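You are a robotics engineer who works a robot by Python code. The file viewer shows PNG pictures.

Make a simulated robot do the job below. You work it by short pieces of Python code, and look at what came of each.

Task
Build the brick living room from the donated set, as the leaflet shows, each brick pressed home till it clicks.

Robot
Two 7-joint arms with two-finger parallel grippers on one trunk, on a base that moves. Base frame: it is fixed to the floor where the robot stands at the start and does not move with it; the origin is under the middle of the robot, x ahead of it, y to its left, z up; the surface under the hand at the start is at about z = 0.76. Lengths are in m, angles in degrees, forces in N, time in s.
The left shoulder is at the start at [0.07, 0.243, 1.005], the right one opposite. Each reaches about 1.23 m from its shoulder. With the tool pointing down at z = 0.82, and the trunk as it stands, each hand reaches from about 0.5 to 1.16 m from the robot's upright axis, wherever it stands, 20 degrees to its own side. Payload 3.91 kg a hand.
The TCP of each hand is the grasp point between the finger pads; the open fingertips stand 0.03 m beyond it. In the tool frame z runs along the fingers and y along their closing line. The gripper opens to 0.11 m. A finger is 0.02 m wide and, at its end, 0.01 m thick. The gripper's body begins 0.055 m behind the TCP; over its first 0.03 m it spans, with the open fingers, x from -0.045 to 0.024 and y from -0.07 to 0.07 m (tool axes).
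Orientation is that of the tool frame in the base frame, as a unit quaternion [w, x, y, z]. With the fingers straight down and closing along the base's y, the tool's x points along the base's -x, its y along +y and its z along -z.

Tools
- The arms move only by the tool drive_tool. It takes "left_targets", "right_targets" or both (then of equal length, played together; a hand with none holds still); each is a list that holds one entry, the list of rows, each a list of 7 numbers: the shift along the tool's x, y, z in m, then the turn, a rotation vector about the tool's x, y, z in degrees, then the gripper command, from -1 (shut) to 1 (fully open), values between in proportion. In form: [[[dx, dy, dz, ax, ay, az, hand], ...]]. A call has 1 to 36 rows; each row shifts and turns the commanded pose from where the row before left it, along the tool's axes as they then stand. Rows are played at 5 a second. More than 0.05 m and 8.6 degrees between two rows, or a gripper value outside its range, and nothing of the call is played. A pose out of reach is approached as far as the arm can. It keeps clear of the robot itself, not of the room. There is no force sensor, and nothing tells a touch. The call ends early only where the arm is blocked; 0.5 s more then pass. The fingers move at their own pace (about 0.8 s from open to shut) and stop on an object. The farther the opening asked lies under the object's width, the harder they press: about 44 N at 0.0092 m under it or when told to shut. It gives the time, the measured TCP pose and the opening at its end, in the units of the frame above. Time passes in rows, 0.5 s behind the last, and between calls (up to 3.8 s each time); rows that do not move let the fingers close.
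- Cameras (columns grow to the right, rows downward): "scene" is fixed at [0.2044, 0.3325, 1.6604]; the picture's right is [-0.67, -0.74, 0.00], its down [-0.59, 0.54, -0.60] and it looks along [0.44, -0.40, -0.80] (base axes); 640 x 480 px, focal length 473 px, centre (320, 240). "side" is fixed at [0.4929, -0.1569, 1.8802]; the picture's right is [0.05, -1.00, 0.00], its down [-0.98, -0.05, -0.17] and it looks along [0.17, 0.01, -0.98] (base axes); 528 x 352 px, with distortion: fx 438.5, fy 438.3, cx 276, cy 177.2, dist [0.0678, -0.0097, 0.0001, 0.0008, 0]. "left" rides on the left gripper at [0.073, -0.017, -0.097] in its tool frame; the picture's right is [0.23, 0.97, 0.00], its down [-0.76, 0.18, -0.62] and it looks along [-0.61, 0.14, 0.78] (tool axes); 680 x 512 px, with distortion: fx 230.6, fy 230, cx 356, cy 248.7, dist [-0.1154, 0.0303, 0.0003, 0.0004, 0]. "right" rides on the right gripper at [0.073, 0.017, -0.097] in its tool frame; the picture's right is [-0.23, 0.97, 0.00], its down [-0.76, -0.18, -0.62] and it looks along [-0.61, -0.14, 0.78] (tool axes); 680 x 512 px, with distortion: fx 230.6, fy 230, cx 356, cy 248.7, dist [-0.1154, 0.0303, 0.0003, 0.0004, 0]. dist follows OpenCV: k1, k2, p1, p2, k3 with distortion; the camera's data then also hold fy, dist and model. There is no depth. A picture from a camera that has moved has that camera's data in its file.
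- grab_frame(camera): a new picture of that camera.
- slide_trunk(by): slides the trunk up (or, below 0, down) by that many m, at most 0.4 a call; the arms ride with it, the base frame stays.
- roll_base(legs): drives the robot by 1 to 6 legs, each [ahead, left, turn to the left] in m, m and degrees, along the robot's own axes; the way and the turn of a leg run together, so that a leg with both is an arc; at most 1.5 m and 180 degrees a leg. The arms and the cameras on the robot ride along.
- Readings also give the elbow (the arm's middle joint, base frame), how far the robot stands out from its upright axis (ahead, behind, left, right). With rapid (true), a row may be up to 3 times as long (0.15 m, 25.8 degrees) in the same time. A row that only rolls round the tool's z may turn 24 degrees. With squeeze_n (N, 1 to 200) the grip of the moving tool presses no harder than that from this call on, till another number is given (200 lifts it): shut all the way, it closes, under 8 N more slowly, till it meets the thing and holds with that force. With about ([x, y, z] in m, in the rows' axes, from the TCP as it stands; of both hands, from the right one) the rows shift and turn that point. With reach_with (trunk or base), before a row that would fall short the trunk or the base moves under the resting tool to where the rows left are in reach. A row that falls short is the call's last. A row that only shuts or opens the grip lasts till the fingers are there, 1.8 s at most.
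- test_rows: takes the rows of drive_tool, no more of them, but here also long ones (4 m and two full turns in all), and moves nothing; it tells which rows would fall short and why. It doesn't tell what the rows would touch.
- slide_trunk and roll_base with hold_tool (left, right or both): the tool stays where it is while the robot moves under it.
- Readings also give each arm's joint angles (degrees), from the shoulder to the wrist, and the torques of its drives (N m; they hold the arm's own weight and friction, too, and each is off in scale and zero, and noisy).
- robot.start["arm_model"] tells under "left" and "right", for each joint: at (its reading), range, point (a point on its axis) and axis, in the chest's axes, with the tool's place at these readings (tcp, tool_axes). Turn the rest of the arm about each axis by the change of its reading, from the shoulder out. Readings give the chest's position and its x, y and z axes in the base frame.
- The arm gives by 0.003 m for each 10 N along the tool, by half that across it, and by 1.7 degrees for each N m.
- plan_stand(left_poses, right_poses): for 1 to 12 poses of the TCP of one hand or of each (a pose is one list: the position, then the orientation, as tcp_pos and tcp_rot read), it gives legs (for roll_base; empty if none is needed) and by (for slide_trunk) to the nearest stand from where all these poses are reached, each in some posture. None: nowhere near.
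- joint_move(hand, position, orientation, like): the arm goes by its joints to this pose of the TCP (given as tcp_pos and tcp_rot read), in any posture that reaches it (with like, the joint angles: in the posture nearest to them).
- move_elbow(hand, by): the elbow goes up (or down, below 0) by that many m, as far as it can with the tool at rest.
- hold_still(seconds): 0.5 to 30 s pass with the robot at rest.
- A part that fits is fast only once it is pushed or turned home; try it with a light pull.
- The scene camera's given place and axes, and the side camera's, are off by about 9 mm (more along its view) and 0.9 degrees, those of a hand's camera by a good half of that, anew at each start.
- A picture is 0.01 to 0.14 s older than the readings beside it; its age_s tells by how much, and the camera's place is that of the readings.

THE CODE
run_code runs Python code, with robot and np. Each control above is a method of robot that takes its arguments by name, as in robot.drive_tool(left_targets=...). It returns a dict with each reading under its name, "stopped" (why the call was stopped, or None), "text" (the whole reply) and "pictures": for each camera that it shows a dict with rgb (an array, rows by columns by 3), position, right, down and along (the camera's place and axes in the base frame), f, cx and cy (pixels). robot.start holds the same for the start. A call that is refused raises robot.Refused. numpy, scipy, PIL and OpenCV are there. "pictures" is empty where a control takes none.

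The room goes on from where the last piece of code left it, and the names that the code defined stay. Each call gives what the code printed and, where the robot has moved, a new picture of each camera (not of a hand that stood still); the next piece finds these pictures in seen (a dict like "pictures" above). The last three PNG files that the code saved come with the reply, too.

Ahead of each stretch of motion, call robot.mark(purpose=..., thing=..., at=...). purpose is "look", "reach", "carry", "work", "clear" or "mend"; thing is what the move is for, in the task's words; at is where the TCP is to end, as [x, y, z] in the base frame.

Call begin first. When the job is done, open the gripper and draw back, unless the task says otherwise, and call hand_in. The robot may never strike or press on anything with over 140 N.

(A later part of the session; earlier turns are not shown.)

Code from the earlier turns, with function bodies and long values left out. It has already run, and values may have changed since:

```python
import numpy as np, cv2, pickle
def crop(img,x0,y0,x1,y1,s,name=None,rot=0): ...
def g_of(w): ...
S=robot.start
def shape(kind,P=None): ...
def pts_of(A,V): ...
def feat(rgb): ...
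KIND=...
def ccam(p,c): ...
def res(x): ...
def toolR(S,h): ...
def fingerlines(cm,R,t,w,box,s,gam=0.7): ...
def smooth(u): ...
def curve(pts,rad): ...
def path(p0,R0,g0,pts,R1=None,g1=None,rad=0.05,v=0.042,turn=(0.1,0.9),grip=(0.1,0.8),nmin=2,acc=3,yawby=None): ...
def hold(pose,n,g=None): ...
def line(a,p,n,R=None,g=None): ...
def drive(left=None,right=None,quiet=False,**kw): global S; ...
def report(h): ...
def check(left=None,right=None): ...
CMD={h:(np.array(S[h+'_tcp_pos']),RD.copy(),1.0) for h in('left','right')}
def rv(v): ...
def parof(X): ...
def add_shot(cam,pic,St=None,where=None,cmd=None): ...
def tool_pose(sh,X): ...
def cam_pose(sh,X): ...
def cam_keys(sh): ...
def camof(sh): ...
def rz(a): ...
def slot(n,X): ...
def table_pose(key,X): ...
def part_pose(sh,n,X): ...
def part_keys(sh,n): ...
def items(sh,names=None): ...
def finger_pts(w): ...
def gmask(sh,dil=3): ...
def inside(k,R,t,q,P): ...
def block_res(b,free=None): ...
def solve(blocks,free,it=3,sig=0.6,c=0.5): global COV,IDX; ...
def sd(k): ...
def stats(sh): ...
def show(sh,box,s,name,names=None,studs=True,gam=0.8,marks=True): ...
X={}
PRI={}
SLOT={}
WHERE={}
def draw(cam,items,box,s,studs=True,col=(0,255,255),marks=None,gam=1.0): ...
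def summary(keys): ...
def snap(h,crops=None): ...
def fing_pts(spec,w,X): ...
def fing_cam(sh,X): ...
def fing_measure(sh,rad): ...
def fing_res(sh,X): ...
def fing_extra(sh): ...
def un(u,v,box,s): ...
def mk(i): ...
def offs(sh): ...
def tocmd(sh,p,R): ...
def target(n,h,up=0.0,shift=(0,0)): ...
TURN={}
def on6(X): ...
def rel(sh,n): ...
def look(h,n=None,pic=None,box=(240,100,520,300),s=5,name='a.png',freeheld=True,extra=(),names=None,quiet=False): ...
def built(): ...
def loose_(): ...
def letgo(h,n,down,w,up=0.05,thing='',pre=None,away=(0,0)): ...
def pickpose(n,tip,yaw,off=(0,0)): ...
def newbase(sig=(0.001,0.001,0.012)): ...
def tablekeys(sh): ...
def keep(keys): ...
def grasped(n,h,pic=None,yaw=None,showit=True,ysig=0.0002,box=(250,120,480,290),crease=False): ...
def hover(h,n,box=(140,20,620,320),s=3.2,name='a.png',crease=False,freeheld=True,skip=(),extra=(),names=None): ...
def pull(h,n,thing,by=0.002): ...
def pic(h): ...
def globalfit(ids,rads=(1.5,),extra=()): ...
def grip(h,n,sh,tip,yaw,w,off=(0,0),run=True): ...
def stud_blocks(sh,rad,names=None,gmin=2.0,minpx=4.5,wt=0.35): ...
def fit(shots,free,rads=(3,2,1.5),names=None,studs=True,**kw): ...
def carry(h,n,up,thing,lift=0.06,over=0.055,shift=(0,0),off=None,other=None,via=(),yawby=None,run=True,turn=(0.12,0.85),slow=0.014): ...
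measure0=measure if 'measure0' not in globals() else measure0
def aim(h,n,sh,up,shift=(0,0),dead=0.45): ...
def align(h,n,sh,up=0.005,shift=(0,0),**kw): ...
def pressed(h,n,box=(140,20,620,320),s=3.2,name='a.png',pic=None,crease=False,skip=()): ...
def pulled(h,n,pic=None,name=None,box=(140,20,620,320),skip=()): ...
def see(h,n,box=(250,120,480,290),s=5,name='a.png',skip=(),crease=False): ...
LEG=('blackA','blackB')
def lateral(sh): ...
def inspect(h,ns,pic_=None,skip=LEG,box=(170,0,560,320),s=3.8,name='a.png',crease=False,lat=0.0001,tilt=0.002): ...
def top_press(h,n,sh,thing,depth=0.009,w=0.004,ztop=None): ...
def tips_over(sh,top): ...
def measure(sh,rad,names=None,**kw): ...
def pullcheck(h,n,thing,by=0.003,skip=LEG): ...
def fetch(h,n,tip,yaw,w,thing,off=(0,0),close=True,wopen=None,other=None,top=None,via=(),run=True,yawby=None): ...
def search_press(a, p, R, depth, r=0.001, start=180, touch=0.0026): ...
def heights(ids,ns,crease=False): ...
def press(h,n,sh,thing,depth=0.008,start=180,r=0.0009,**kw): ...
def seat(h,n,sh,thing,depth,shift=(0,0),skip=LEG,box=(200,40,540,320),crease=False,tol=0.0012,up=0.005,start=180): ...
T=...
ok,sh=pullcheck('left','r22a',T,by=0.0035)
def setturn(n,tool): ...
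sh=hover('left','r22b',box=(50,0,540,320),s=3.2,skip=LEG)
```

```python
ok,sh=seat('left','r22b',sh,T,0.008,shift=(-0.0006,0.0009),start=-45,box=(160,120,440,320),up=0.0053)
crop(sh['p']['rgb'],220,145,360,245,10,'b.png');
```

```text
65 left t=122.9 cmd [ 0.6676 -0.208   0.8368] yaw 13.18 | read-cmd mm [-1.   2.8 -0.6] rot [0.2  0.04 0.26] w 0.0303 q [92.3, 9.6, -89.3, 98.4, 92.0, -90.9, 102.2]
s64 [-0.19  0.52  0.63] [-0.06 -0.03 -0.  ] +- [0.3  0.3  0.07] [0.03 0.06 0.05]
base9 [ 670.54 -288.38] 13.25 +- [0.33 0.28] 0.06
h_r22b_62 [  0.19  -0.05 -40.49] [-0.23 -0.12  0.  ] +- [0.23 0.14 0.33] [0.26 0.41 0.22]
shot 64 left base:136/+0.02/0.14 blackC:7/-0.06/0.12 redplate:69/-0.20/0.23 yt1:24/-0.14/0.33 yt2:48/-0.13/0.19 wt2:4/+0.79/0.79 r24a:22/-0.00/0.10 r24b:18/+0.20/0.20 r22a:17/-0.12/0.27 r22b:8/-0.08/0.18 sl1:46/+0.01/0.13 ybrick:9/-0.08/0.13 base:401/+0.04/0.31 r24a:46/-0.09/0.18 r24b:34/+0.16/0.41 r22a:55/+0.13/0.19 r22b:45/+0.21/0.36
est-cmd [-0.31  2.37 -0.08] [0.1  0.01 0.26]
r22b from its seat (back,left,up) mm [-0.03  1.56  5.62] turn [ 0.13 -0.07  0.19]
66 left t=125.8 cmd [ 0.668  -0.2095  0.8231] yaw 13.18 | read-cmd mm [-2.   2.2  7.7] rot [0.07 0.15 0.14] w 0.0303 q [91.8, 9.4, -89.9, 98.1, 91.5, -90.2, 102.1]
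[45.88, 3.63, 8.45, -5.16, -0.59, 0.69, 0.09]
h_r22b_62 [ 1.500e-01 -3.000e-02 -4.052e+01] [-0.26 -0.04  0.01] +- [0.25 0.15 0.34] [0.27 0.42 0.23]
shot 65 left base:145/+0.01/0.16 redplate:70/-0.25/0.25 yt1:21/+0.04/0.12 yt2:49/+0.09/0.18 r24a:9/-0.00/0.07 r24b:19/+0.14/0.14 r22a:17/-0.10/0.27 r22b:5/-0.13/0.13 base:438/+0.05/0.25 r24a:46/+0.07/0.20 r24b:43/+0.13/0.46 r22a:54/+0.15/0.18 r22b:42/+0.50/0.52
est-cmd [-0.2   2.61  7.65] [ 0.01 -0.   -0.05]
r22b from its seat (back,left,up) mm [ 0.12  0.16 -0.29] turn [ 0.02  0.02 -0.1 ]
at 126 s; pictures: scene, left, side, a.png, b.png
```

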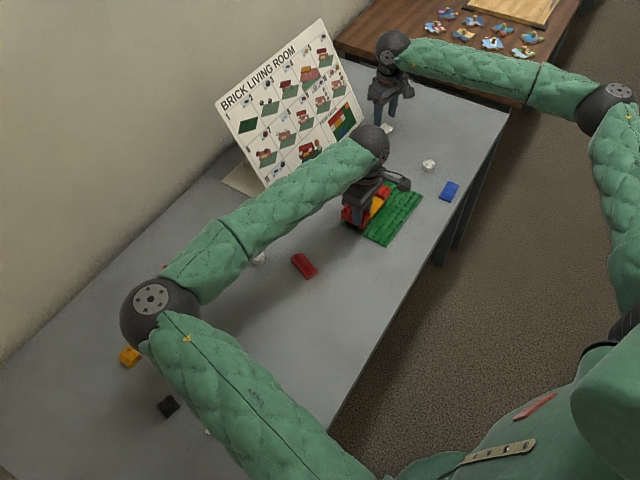

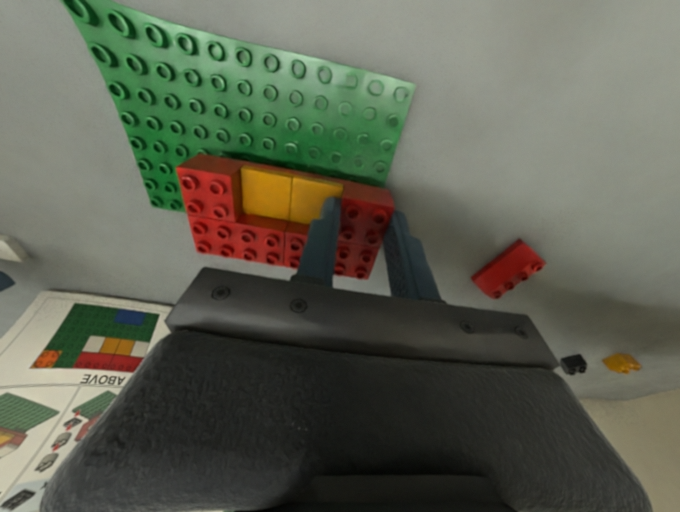

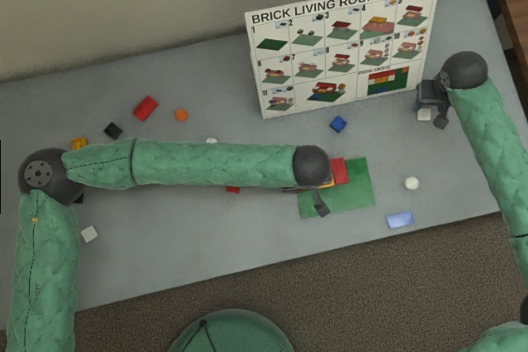

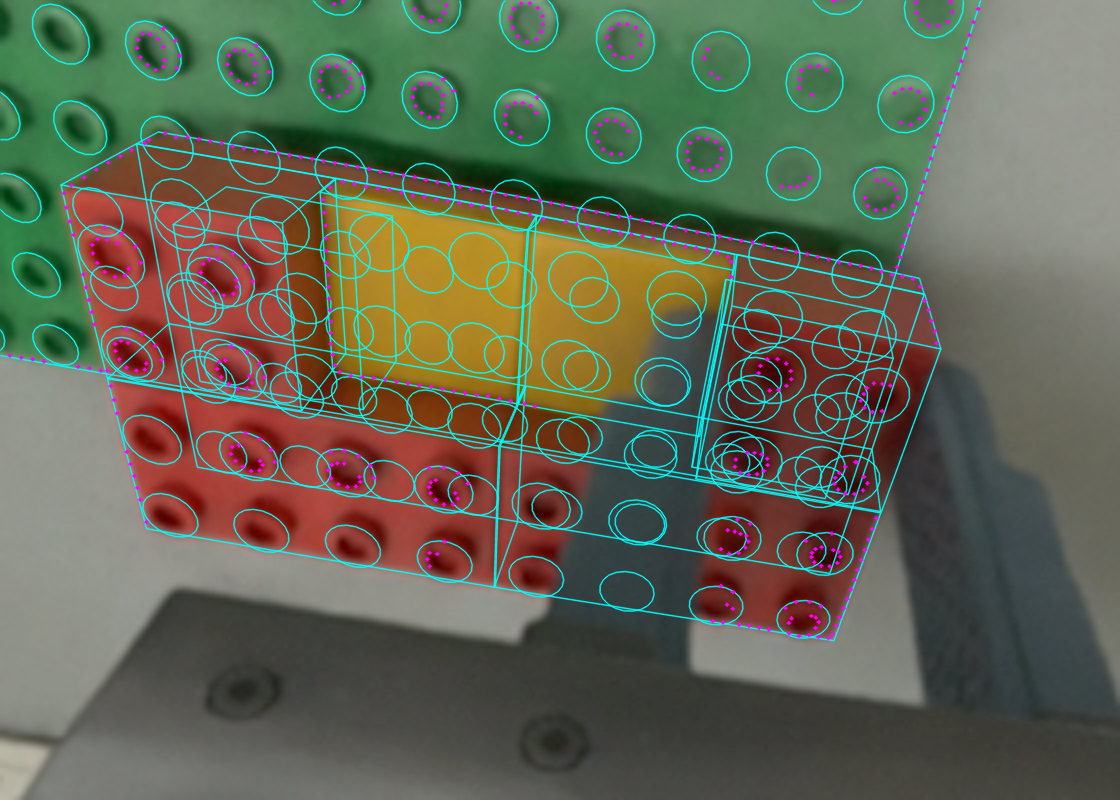

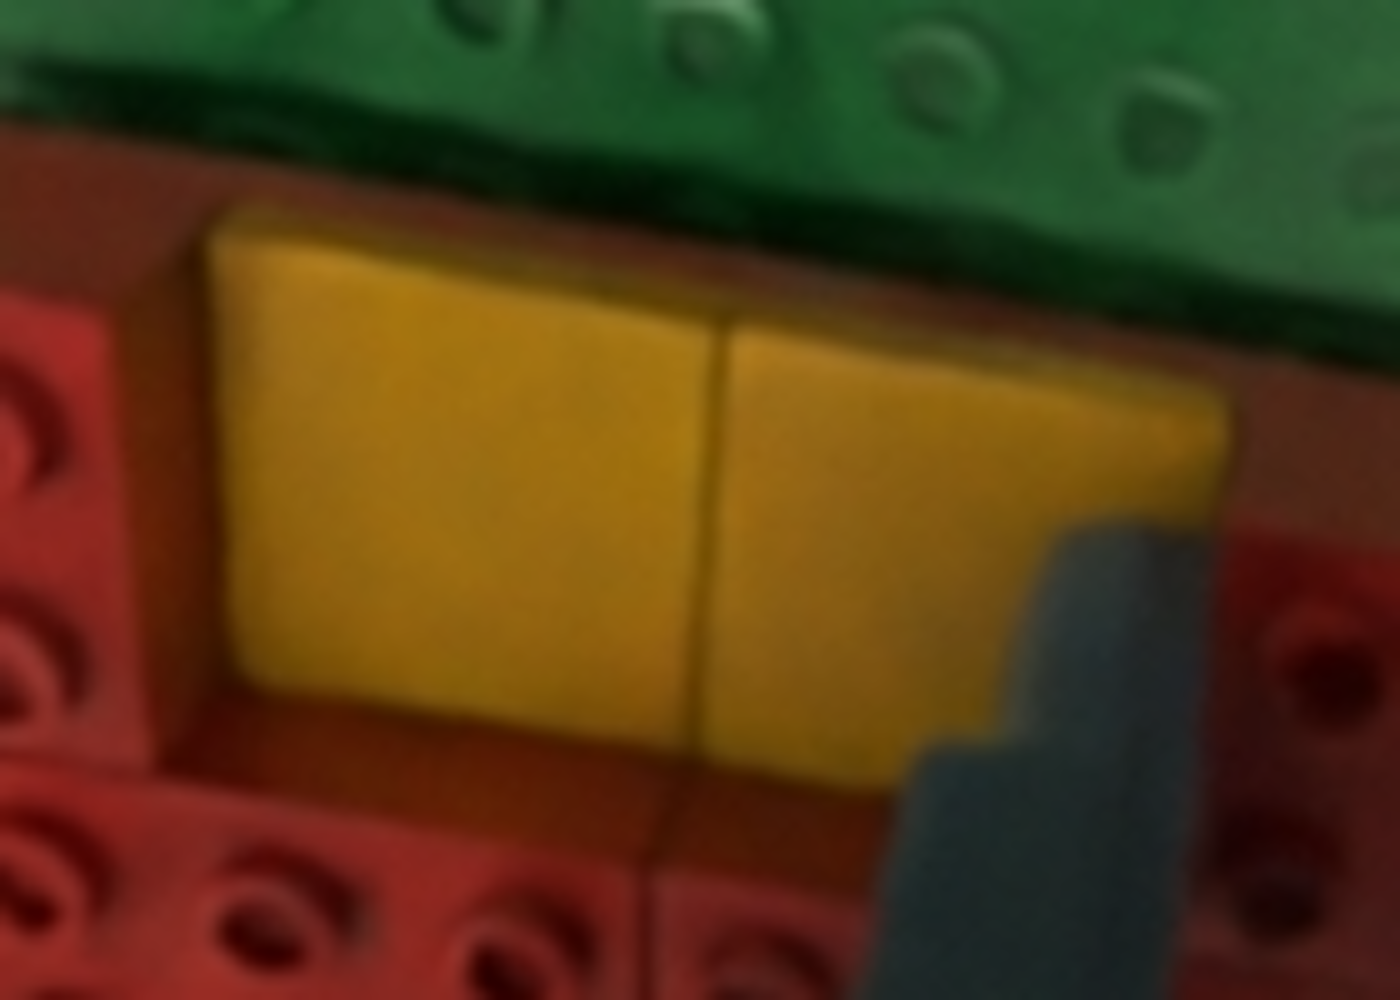

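```python
heights([63,64,65],['yt1','yt2','r24a','r24b','r22a'],crease=True)
heights([63,64,65],['yt1','yt2'])
ok,sh=pullcheck('left','r22b',T,by=0.003)
```

```text
d_yt1 dz 0.13 +- 0.22 mm tilt [-0.24 -0.54] +- [0.45 0.4 ]
d_yt2 dz 0.11 +- 0.12 mm tilt [-0.08 -0.31] +- [0.4  0.27]
d_r24a dz 0.01 +- 0.13 mm tilt [0.09 0.03] +- [0.22 0.28]
d_r24b dz -0.23 +- 0.18 mm tilt [0.44 0.24] +- [0.3  0.39]
d_r22a dz 0.12 +- 0.15 mm tilt [-0.02  0.02] +- [0.28 0.24]
d_yt1 dz 0.28 +- 0.22 mm tilt [-0.27 -0.11] +- [0.48 0.5 ]
d_yt2 dz 0.14 +- 0.12 mm tilt [-0.31 -0.27] +- [0.42 0.38]
67 left t=126.6 cmd [ 0.668  -0.2095  0.8341] yaw 13.18 | read-cmd mm [-2.3  2.5 -1.1] rot [0.19 0.16 0.14] w 0.0303 q [92.1, 9.4, -89.7, 98.4, 91.7, -90.6, 102.3]
shot 66 left base:145/+0.02/0.14 redplate:70/-0.20/0.20 yt1:22/+0.02/0.13 yt2:49/-0.04/0.11 r24a:9/-0.04/0.09 r24b:19/+0.08/0.09 r22a:17/-0.24/0.42 r22b:5/-0.20/0.22 base:450/+0.08/0.27 r24a:46/+0.09/0.22 r24b:38/+0.01/0.30 r22a:54/+0.12/0.19 r22b:40/+0.40/0.42
r22b from its seat (back,left,up) mm [ 0.17  0.21 -0.17] turn [-0.09  0.11 -0.12]
hand rose over the table by 3.23 +- 0.50 mm, over the model by 0.11 mm
HOLDS
at 127 s; pictures: scene, left, side
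```

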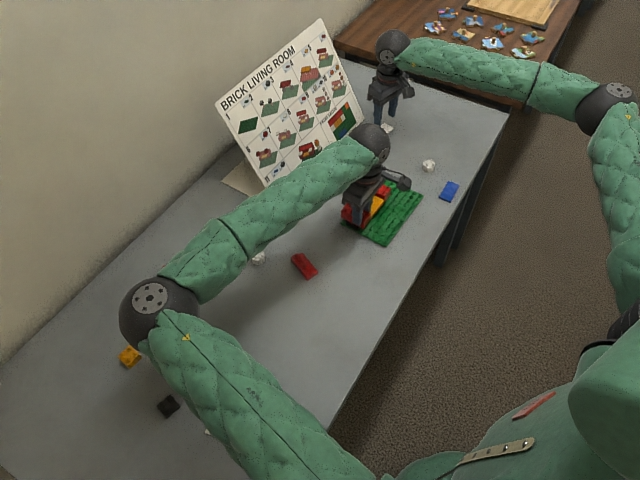

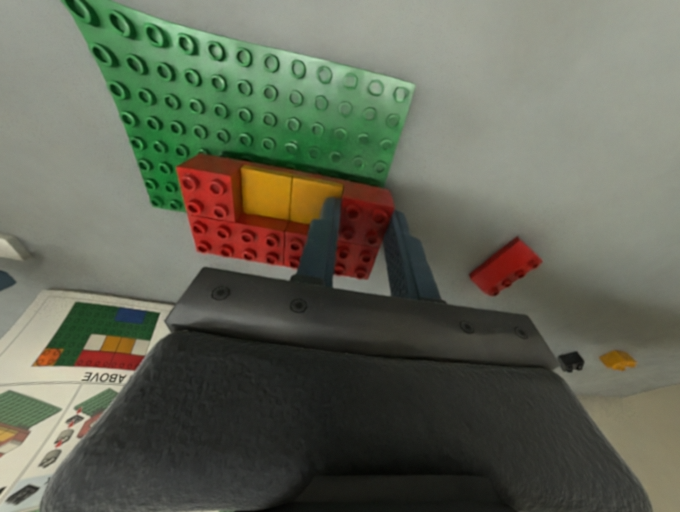

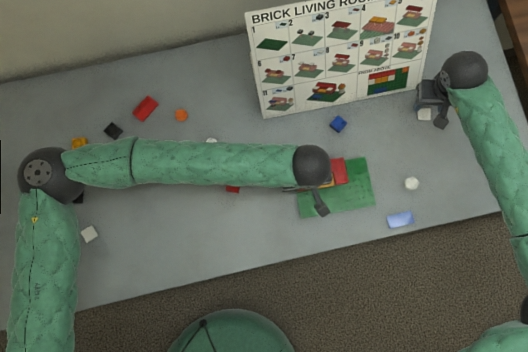

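```python
import inspect as _ins
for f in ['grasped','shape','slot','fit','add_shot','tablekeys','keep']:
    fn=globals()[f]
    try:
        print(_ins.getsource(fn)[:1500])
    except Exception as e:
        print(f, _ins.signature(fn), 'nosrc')
print(SLOT); print(KIND); print(TURN)
for n,w in WHERE.items():
    if w[0]=='table': print(n,np.round(X[w[1]][:2],4),np.round(np.degrees(X[w[1]][2]),1))
```

```text
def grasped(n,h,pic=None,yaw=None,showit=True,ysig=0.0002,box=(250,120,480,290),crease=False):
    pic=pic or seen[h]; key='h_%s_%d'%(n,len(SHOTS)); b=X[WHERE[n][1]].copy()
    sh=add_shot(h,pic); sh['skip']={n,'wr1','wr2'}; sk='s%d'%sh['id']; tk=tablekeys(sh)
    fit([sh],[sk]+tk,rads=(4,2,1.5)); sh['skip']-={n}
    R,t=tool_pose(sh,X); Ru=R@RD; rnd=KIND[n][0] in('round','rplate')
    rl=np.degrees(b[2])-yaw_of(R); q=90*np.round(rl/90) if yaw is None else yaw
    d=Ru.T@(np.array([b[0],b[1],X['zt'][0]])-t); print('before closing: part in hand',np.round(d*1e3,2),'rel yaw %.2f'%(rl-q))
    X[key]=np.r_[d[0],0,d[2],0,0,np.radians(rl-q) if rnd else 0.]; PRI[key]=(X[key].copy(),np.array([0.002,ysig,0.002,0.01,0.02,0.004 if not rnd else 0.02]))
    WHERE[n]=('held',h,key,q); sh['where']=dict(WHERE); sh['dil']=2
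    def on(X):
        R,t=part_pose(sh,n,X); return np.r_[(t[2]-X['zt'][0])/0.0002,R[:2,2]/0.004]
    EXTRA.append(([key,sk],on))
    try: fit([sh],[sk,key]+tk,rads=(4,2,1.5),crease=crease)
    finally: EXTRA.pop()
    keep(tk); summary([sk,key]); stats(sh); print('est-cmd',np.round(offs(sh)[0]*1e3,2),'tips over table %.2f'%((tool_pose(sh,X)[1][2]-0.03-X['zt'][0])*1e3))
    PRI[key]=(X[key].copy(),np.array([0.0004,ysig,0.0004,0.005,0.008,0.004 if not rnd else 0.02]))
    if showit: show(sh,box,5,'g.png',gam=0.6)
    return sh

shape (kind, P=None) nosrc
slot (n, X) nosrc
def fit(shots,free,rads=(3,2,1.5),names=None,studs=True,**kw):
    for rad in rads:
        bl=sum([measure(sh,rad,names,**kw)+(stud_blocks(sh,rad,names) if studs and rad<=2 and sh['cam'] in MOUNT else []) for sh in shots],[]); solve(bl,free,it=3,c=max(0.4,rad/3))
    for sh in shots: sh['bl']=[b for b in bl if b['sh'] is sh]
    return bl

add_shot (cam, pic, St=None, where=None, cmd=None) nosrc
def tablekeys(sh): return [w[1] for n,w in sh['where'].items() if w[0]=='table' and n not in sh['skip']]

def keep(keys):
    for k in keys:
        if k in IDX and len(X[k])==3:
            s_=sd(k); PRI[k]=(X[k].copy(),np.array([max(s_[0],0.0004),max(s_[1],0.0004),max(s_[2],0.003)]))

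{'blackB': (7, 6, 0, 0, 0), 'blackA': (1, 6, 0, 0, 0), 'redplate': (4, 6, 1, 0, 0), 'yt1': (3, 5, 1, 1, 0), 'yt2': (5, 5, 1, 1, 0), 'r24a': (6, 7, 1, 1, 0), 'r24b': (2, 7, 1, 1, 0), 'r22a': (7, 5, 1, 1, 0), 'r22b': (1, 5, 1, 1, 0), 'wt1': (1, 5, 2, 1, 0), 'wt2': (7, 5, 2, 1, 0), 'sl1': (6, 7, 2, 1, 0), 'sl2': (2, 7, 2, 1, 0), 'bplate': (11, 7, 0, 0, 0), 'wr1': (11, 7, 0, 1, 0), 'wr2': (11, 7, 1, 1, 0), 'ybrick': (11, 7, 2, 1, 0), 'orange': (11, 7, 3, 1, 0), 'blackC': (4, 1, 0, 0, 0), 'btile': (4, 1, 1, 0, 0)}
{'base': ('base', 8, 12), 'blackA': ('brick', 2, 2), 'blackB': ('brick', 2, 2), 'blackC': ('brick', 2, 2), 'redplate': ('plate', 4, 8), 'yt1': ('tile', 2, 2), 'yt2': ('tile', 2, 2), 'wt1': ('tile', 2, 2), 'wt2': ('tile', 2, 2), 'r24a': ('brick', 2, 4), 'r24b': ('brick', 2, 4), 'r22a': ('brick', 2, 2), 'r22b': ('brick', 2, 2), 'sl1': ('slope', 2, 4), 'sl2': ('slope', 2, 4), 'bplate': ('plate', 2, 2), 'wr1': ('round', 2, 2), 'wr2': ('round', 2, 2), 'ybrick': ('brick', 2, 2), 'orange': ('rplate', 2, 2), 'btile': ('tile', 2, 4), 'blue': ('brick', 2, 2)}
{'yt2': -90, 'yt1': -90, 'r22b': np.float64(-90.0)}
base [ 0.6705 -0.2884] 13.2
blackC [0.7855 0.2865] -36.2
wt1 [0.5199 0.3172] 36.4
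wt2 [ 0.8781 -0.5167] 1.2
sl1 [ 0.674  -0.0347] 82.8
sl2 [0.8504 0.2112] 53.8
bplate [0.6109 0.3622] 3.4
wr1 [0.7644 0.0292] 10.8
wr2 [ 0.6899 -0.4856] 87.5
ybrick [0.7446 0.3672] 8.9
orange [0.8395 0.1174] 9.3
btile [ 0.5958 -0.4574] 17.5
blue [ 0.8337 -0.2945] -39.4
at 127 s; pictures: none, as the robot has not moved
```

```python
shL=sh
seen['right']=pic('right')
shr=see('right','wt2',crease=True,box=(230,110,500,330),s=4)
print(CMD['right'][0], S['right_tcp_pos'] if 'right_tcp_pos' in S else [k for k in S])
```

```text
s67 [ 1.36  0.02 -0.26] [ 0.   -0.03 -0.  ] +- [0.54 0.53 0.52] [0.11 0.11 0.11]
wt2 [ 877.04 -516.75] 1.27 +- [0.54 0.53] 0.4
shot 67 right wt2:48/-0.07/0.12
est-cmd [0.52 0.19 0.88] part in hand [ -5.87   1.2  -59.57] rel yaw 0.77 tips over table 29.57
[ 0.88239671 -0.51788644  0.81726682] [0.8816, -0.5176, 0.8177]
at 127 s; pictures: a.png
```

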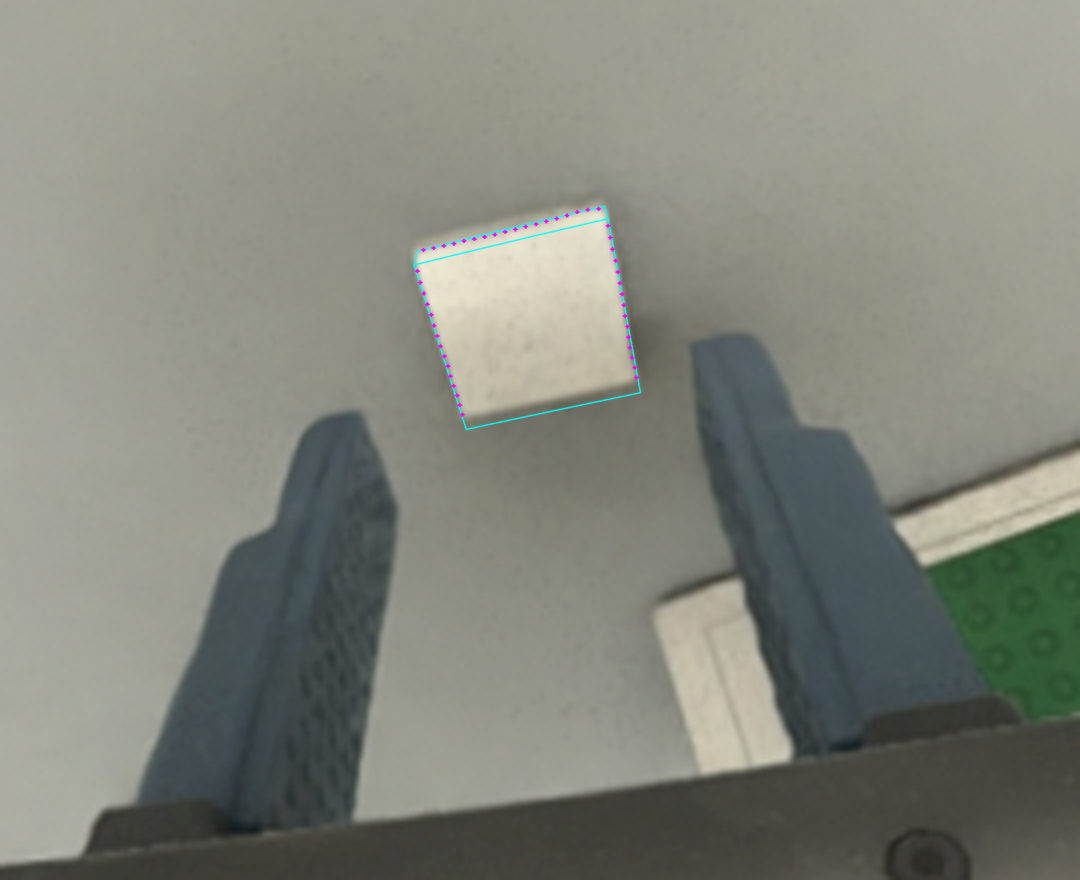

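```python
X['wt2'][0]-=0.0025
PRI['wt2']=(X['wt2'].copy(),np.array([0.002,0.002,0.03]))
shr=see('right','wt2',crease=True,box=(300,130,420,240),s=8)
from PIL import Image
im=Image.fromarray(seen['right']['rgb']).crop((300,130,420,240)).resize((960,880),Image.BICUBIC); im.save('b.png')
```

```text
s68 [-0.13 -0.   -0.31] [0. 0. 0.] +- [0.74 0.74 0.52] [0.11 0.11 0.11]
wt2 [ 875.35 -516.74] 1.25 +- [0.77 0.75] 0.4
shot 68 right wt2:51/-0.01/0.10
est-cmd [-0.96  0.18  0.83] part in hand [ -6.05   1.23 -59.52] rel yaw 0.74 tips over table 29.52
at 127 s; pictures: a.png, b.png
```

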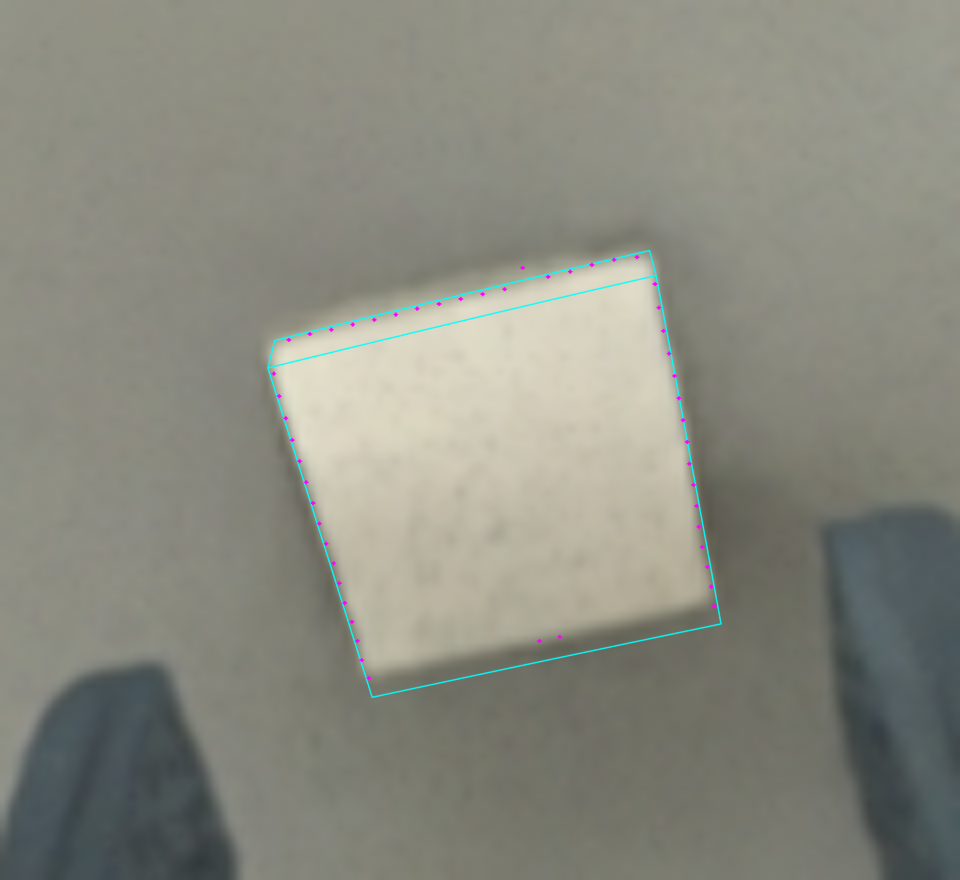

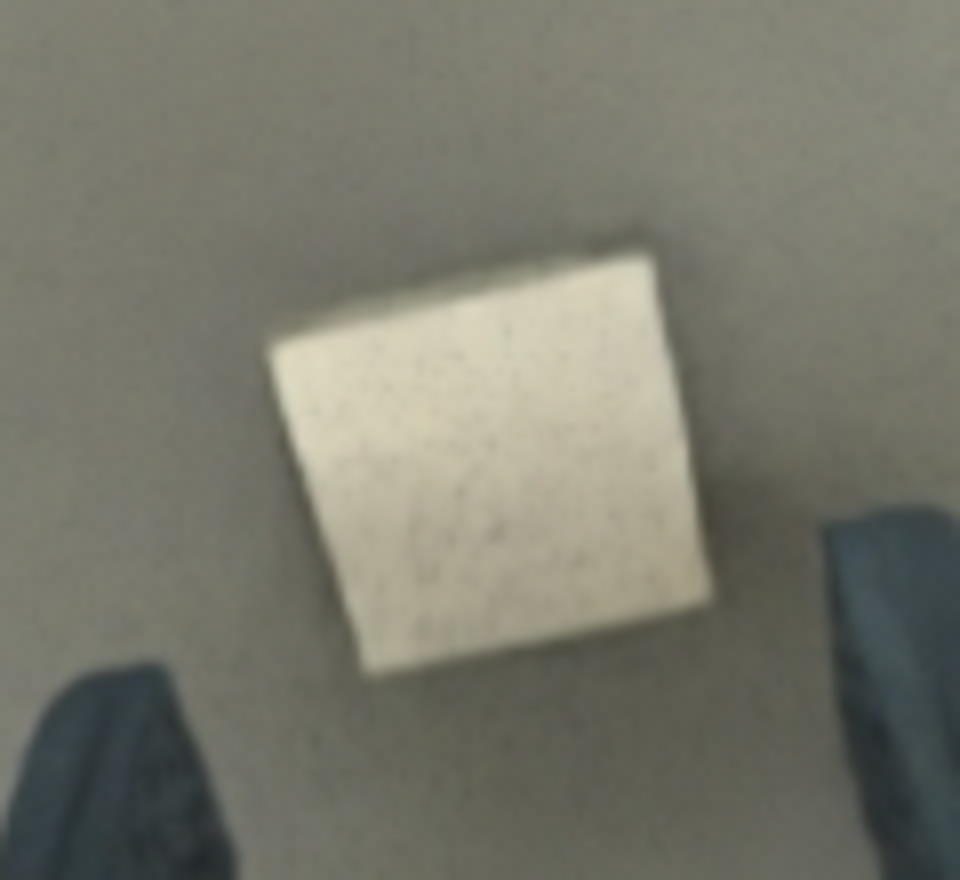

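```python
import types, dis
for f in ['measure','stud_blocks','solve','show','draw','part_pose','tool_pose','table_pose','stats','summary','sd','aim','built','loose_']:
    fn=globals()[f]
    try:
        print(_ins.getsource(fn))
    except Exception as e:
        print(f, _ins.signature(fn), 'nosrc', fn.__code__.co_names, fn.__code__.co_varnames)
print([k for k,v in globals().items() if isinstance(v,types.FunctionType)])
print(shape(('tile',2,2)))
```

```text
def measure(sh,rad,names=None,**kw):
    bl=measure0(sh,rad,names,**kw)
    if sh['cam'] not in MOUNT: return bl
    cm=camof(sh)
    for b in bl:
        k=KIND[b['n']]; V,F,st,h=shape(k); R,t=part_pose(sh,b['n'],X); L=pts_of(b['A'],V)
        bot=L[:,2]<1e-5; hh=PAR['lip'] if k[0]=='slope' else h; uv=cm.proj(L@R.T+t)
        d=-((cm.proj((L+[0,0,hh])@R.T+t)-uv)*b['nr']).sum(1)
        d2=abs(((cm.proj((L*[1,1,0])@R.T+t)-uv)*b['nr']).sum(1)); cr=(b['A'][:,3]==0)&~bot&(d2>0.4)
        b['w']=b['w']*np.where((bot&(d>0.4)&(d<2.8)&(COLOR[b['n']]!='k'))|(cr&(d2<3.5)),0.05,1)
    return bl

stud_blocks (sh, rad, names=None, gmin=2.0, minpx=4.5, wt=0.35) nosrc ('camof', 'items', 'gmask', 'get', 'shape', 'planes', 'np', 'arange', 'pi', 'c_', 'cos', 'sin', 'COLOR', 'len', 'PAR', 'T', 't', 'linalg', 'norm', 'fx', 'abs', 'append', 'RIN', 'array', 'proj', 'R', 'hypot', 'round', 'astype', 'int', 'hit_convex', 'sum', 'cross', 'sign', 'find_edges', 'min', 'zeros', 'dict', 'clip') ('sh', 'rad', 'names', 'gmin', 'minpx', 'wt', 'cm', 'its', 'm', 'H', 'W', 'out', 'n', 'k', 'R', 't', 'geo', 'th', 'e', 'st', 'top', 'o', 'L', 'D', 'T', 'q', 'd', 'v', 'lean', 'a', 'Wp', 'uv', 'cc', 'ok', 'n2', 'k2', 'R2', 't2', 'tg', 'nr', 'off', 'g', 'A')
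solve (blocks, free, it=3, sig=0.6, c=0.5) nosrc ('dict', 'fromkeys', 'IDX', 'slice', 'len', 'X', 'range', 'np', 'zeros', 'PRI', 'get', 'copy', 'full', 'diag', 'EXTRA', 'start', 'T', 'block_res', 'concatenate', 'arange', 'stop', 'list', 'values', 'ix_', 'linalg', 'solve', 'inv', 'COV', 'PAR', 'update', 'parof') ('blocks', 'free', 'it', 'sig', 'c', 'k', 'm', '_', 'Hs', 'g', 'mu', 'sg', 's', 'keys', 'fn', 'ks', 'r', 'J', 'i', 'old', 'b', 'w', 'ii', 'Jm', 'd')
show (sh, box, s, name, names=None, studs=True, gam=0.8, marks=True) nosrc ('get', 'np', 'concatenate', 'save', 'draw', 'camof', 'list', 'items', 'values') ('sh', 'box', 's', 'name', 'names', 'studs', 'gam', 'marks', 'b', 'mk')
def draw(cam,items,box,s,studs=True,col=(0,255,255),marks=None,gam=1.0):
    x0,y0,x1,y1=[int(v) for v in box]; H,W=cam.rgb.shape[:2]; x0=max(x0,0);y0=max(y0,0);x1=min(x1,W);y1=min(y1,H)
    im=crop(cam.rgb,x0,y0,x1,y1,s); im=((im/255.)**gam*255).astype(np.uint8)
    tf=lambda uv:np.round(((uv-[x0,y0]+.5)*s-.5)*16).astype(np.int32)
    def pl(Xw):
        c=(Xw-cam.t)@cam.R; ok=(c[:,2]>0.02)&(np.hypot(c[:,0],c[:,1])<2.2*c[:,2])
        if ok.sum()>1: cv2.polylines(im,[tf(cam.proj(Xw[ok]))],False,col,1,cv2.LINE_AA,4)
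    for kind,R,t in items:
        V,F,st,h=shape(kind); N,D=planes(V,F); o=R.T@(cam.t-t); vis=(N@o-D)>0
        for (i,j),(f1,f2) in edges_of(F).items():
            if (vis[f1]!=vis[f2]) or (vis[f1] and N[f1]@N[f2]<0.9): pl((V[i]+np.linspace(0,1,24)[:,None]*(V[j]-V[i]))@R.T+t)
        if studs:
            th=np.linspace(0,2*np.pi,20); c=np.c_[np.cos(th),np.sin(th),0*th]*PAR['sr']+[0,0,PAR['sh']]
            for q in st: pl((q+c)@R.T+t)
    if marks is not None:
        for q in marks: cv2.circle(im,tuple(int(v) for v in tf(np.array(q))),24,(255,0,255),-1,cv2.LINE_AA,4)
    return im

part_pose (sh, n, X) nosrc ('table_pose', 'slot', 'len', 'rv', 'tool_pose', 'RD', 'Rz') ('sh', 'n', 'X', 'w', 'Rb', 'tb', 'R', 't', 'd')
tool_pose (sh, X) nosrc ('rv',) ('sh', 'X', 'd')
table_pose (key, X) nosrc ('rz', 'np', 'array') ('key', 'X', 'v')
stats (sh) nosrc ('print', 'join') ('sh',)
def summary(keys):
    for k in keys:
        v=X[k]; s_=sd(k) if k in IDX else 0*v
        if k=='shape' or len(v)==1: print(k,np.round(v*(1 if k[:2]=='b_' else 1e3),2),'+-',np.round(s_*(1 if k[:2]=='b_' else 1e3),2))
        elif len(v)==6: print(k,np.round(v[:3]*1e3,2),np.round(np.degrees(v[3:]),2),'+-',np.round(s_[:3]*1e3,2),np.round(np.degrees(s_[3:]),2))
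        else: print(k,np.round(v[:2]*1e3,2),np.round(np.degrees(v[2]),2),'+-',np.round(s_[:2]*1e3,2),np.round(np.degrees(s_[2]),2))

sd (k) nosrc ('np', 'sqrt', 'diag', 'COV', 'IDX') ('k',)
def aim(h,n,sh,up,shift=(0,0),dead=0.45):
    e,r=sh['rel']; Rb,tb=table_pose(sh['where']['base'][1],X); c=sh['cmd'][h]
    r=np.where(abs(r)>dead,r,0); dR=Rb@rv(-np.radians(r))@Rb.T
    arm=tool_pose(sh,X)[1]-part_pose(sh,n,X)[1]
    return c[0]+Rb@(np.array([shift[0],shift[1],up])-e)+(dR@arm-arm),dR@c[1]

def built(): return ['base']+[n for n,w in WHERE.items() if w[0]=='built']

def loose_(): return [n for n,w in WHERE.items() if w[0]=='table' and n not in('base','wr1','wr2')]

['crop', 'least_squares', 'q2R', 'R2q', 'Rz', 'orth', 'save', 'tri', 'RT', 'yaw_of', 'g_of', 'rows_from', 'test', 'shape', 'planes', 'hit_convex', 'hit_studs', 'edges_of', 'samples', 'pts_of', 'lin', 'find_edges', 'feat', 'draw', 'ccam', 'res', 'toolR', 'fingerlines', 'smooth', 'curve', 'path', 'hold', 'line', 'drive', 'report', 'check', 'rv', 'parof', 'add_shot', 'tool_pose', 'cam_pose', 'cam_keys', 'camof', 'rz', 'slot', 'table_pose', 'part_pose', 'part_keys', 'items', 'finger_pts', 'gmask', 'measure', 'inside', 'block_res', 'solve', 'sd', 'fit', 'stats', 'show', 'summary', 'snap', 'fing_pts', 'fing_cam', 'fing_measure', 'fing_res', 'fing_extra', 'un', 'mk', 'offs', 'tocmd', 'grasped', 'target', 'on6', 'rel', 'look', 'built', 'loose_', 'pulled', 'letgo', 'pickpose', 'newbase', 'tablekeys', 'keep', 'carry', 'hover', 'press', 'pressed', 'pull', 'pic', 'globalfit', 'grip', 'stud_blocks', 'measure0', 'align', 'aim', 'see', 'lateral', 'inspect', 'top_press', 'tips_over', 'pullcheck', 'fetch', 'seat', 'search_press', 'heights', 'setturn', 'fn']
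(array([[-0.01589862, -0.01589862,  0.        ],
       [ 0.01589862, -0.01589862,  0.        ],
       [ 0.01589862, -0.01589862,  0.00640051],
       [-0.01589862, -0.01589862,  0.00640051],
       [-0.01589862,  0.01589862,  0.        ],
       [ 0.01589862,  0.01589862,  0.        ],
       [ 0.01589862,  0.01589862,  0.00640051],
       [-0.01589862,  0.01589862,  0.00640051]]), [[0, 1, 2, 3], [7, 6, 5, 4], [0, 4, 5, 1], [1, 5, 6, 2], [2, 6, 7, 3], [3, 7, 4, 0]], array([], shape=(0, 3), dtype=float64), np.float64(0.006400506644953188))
at 127 s; pictures: none, as the robot has not moved
```

```python
TOPONLY={'wt1','wt2'}
measure1=measure
def measure(sh,rad,names=None,**kw):
    bl=measure1(sh,rad,names,**kw)
    bl=[b for b in bl if b['n'] not in TOPONLY]
    tn=[n for n in TOPONLY if (names is None or n in names) and n not in sh.get('skip',())]
    if tn:
        kw=dict(kw); kw['crease']=True
        for b in measure0(sh,rad,tn,**kw):
            V,F,st,h=shape(KIND[b['n']]); L=pts_of(b['A'],V); m=L[:,2]>h-1e-5
            if m.sum():
                for k in('A','q','nr','w'): b[k]=b[k][m]
                bl.append(b)
    return bl
X['wt2'][0]-=0.001
PRI['wt2']=(X['wt2'].copy(),np.array([0.002,0.002,0.03]))
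shr=see('right','wt2',box=(300,130,420,240),s=8)
```

```text
s69 [ 0.09  0.01 -0.13] [ 0.   -0.01  0.  ] +- [0.74 0.74 0.42] [0.11 0.11 0.11]
wt2 [ 873.79 -516.78] 1.18 +- [0.76 0.75] 0.35
shot 69 right wt2:67/+0.01/0.11
est-cmd [-0.74  0.18  1.01] part in hand [ -7.83   1.19 -59.7 ] rel yaw 0.67 tips over table 29.70
at 127 s; pictures: a.png
```

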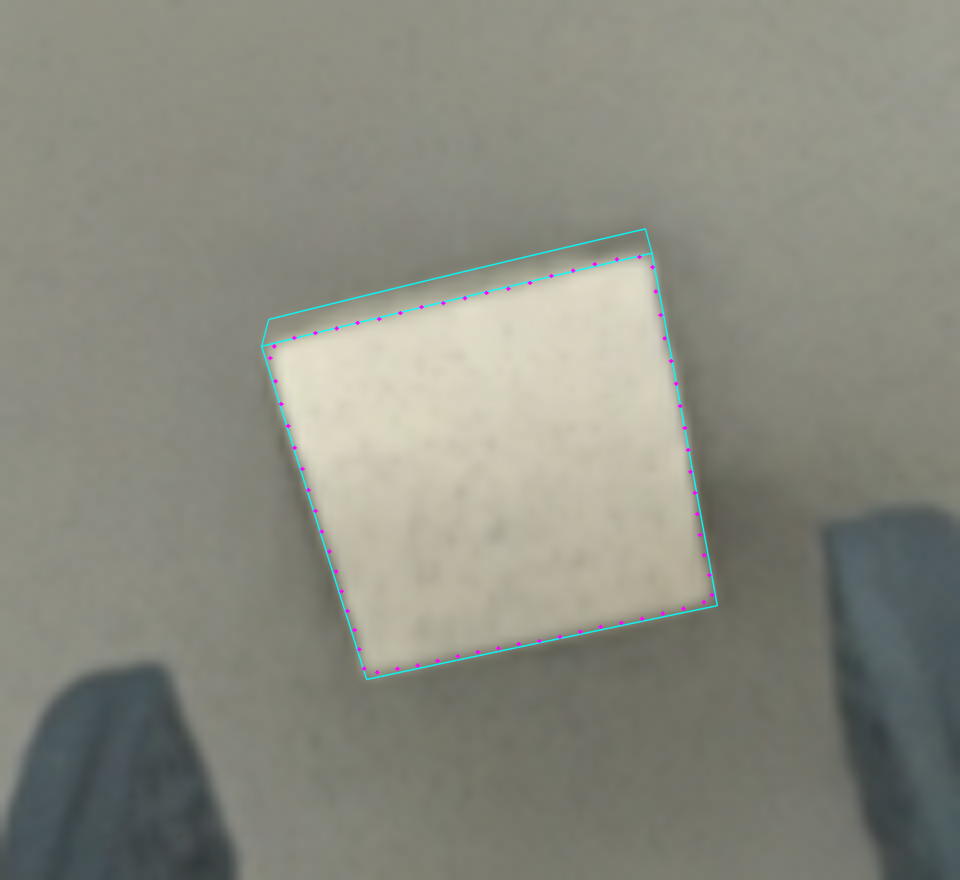

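```python
print({k:np.round(X[k],2) for k in X if k.startswith('b_')})
letgo('left','r22b',shL['lift'],0.042,thing=T,up=0.04); newbase()
def grip_rows(h,n,sh,tip,yaw,w,off=(0,0),close=True):
    p,R=tocmd(sh,*pickpose(n,tip,yaw,off)); c=CMD[h]
    ps=path(*c,[[p[0],p[1],(p[2]+c[0][2])/2],p+[0,0,0.002]],R,rad=0.01,v=0.014,acc=1.5,turn=(0,0.7))
    ps+=line(ps[-1],p,1)
    if close: ps+=hold(ps[-1],1)+hold(ps[-1],1,g_of(w-0.011))
    return ps
T='white tiles'
pr=grip_rows('right','wt2',shr,0.0024,0,0.0318,close=False)
ps=fetch('left','wt1',0.014,0,0.032,T,close=False,other={'right':pr},wopen=0.05)
```

```text
{'b_scene': array([-0.13]), 'b_right': array([-0.35]), 'b_left': array([-0.39]), 'b_side': array([-0.19])}
68 left t=127.9 cmd [ 0.668  -0.2095  0.8709] yaw 13.18 | read-cmd mm [-1.2  2.8  0.8] rot [0.19 0.16 0.14] w 0.0423 q [93.7, 9.3, -87.6, 97.9, 93.7, -92.8, 102.1]
rows 20 to [0.5207 0.3148 0.8034] yaw 36.4
69 left t=133.0 cmd [0.5207 0.3148 0.8034] yaw 36.41 | read-cmd mm [-1.5  3.3 -0.5] rot [ 0.11  0.4  -0.3 ] w 0.0502 q [86.7, 73.4, -88.1, 137.3, 88.3, -89.8, 100.1]
69 right t=133.0 cmd [ 0.8745 -0.517   0.79  ] yaw 0.94 | read-cmd mm [-0.7  3.4  0.2] rot [-0.31  0.02 -0.02] w 0.0478 q [88.2, 57.4, -89.5, 80.7, -91.1, 88.6, -157.5]
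at 133 s; pictures: scene, right, left, side
```

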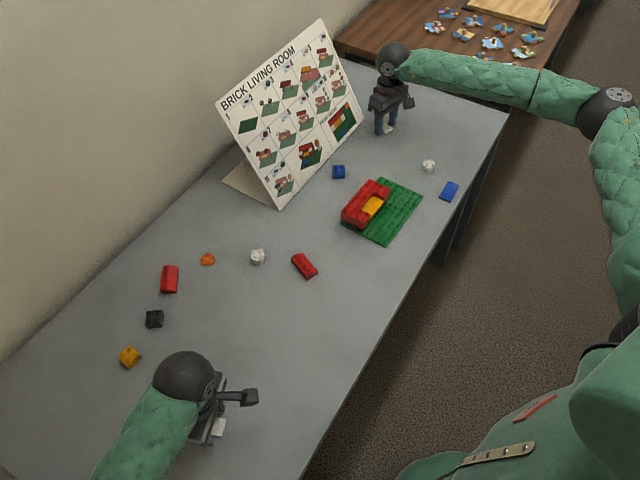

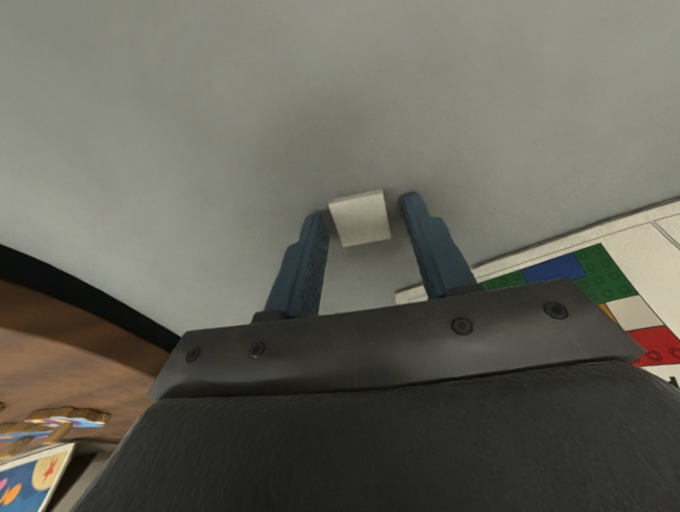

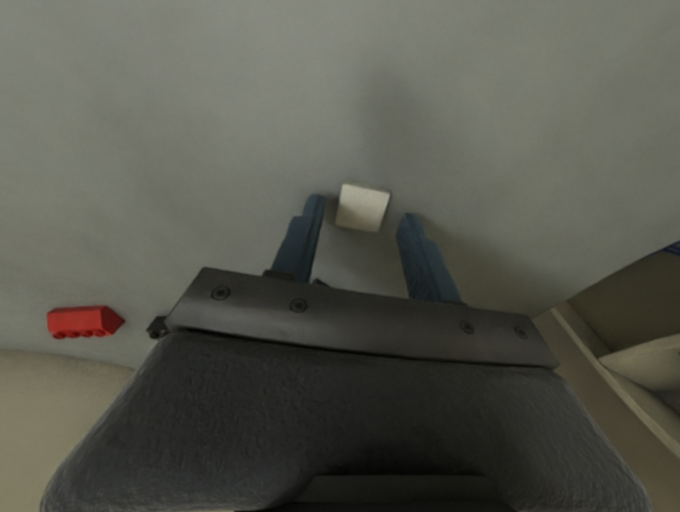

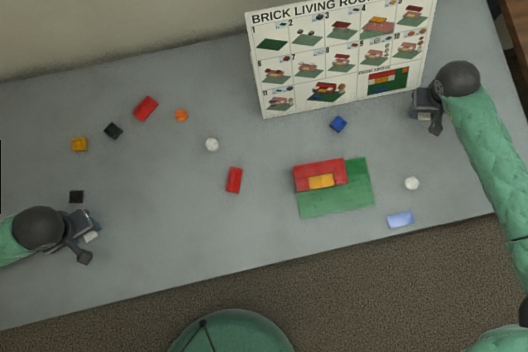

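```python
seen['right']=pic('right'); seen['left']=pic('left')
shr=see('right','wt2',box=(290,150,450,280),s=6,name='a.png')
PRI['wt1']=(X['wt1'].copy(),np.array([0.003,0.003,0.05]))
shl=see('left','wt1',box=(290,150,450,280),s=6,name='b.png')
```

```text
s70 [ 0.48 -0.61 -0.02] [-0.01  0.01  0.  ] +- [0.56 0.55 0.34] [0.11 0.11 0.11]
wt2 [ 873.36 -516.24] 1.21 +- [0.56 0.55] 0.33
shot 70 right wt2:75/-0.05/0.10
est-cmd [-1.24  2.42  0.5 ] part in hand [  0.06  -1.6  -31.89] rel yaw 0.33 tips over table 1.89
s71 [0.32 0.44 0.06] [-0.02 -0.06  0.06] +- [0.69 0.56 0.42] [0.11 0.08 0.09]
wt1 [519.48 317.07] 36.64 +- [0.66 0.6 ] 0.47
shot 71 left sl2:24/-0.04/0.09 wt1:63/-0.07/0.12
est-cmd [-0.78  3.54 -1.1 ] part in hand [ -0.96  -0.92 -43.7 ] rel yaw 0.40 tips over table 13.70
at 133 s; pictures: a.png, b.png
```

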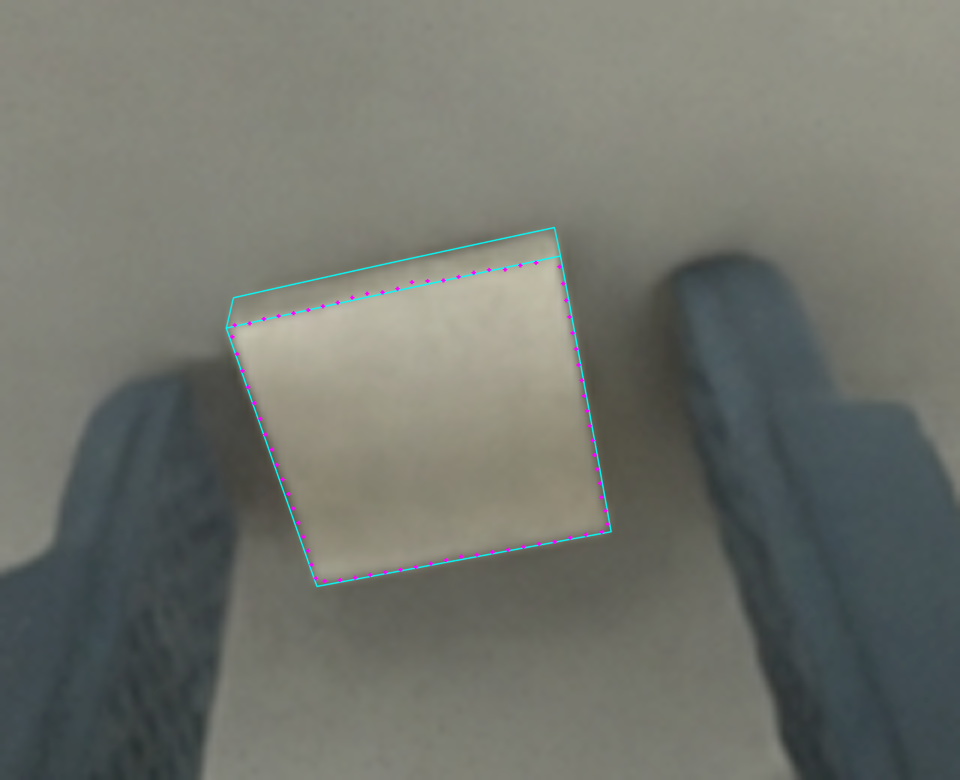

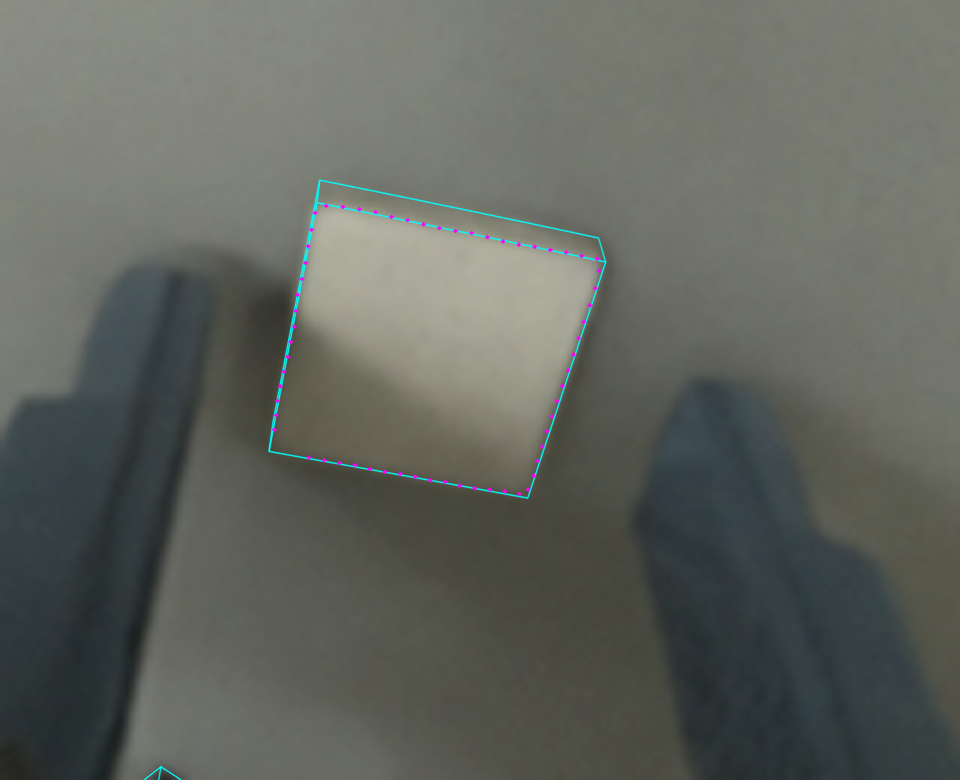

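```python
pl=grip_rows('left','wt1',shl,0.0022,0,0.0355)
c=CMD['right']; pr=hold(c,len(pl)-1)+hold(c,1,g_of(0.0245))
print(len(pl),len(pr),check(left=pl,right=pr))
robot.mark(purpose='reach',thing='white tiles',at=[float(v) for v in pl[-1][0]])
drive(left=pl,right=pr)
shr=grasped('wt2','right',pic=pic('right'),box=(290,150,450,280)); import shutil; shutil.copy('g.png','b.png')
shl=grasped('wt1','left',pic=pic('left'),box=(290,150,450,280))
```

```text
5 5 True
70 left t=134.3 cmd [0.5203 0.3135 0.7919] yaw 36.81 | read-cmd mm [-1.5  4.2 -0.3] rot [ 0.19 -0.04  0.02] w 0.0306 q [85.7, 73.4, -88.5, 137.6, 86.6, -89.0, 100.9]
70 right t=134.3 cmd [ 0.8745 -0.517   0.79  ] yaw 0.94 | read-cmd mm [-0.8  1.8  2.9] rot [-0.08  0.02 -0.02] w 0.0307 q [88.2, 57.5, -89.4, 80.8, -91.0, 88.5, -157.5]
before closing: part in hand [ 3.000e-02 -1.410e+00 -3.373e+01] rel yaw 0.30
s72 [-0.   -0.   -0.85] [-0.    0.03  0.  ] +- [0.8  0.8  0.62] [0.11 0.11 0.11]
h_wt2_72 [  0.52  -0.08 -32.82] [-0.09 -0.07  0.05] +- [0.45 0.16 0.63] [0.23 0.25 0.22]
shot 72 right wt2:32/-0.49/0.55
est-cmd [-1.26  2.07  1.49] tips over table 2.88
before closing: part in hand [-2.00e-02 -2.00e-02 -3.34e+01] rel yaw -0.13
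s73 [ 0.03 -0.37 -0.03] [-0.02 -0.03 -0.04] +- [0.7  0.53 0.46] [0.11 0.08 0.09]
h_wt1_73 [-5.000e-02 -3.000e-02 -3.323e+01] [ 0.09  0.3  -0.02] +- [0.27 0.16 0.48] [0.22 0.24 0.21]
shot 73 left blackC:3/+0.27/0.27 sl2:23/+0.11/0.14 wt1:34/-0.17/0.22
est-cmd [-0.87  3.43 -0.05] tips over table 3.25
at 134 s; pictures: scene, right, left, side, b.png, g.png
```

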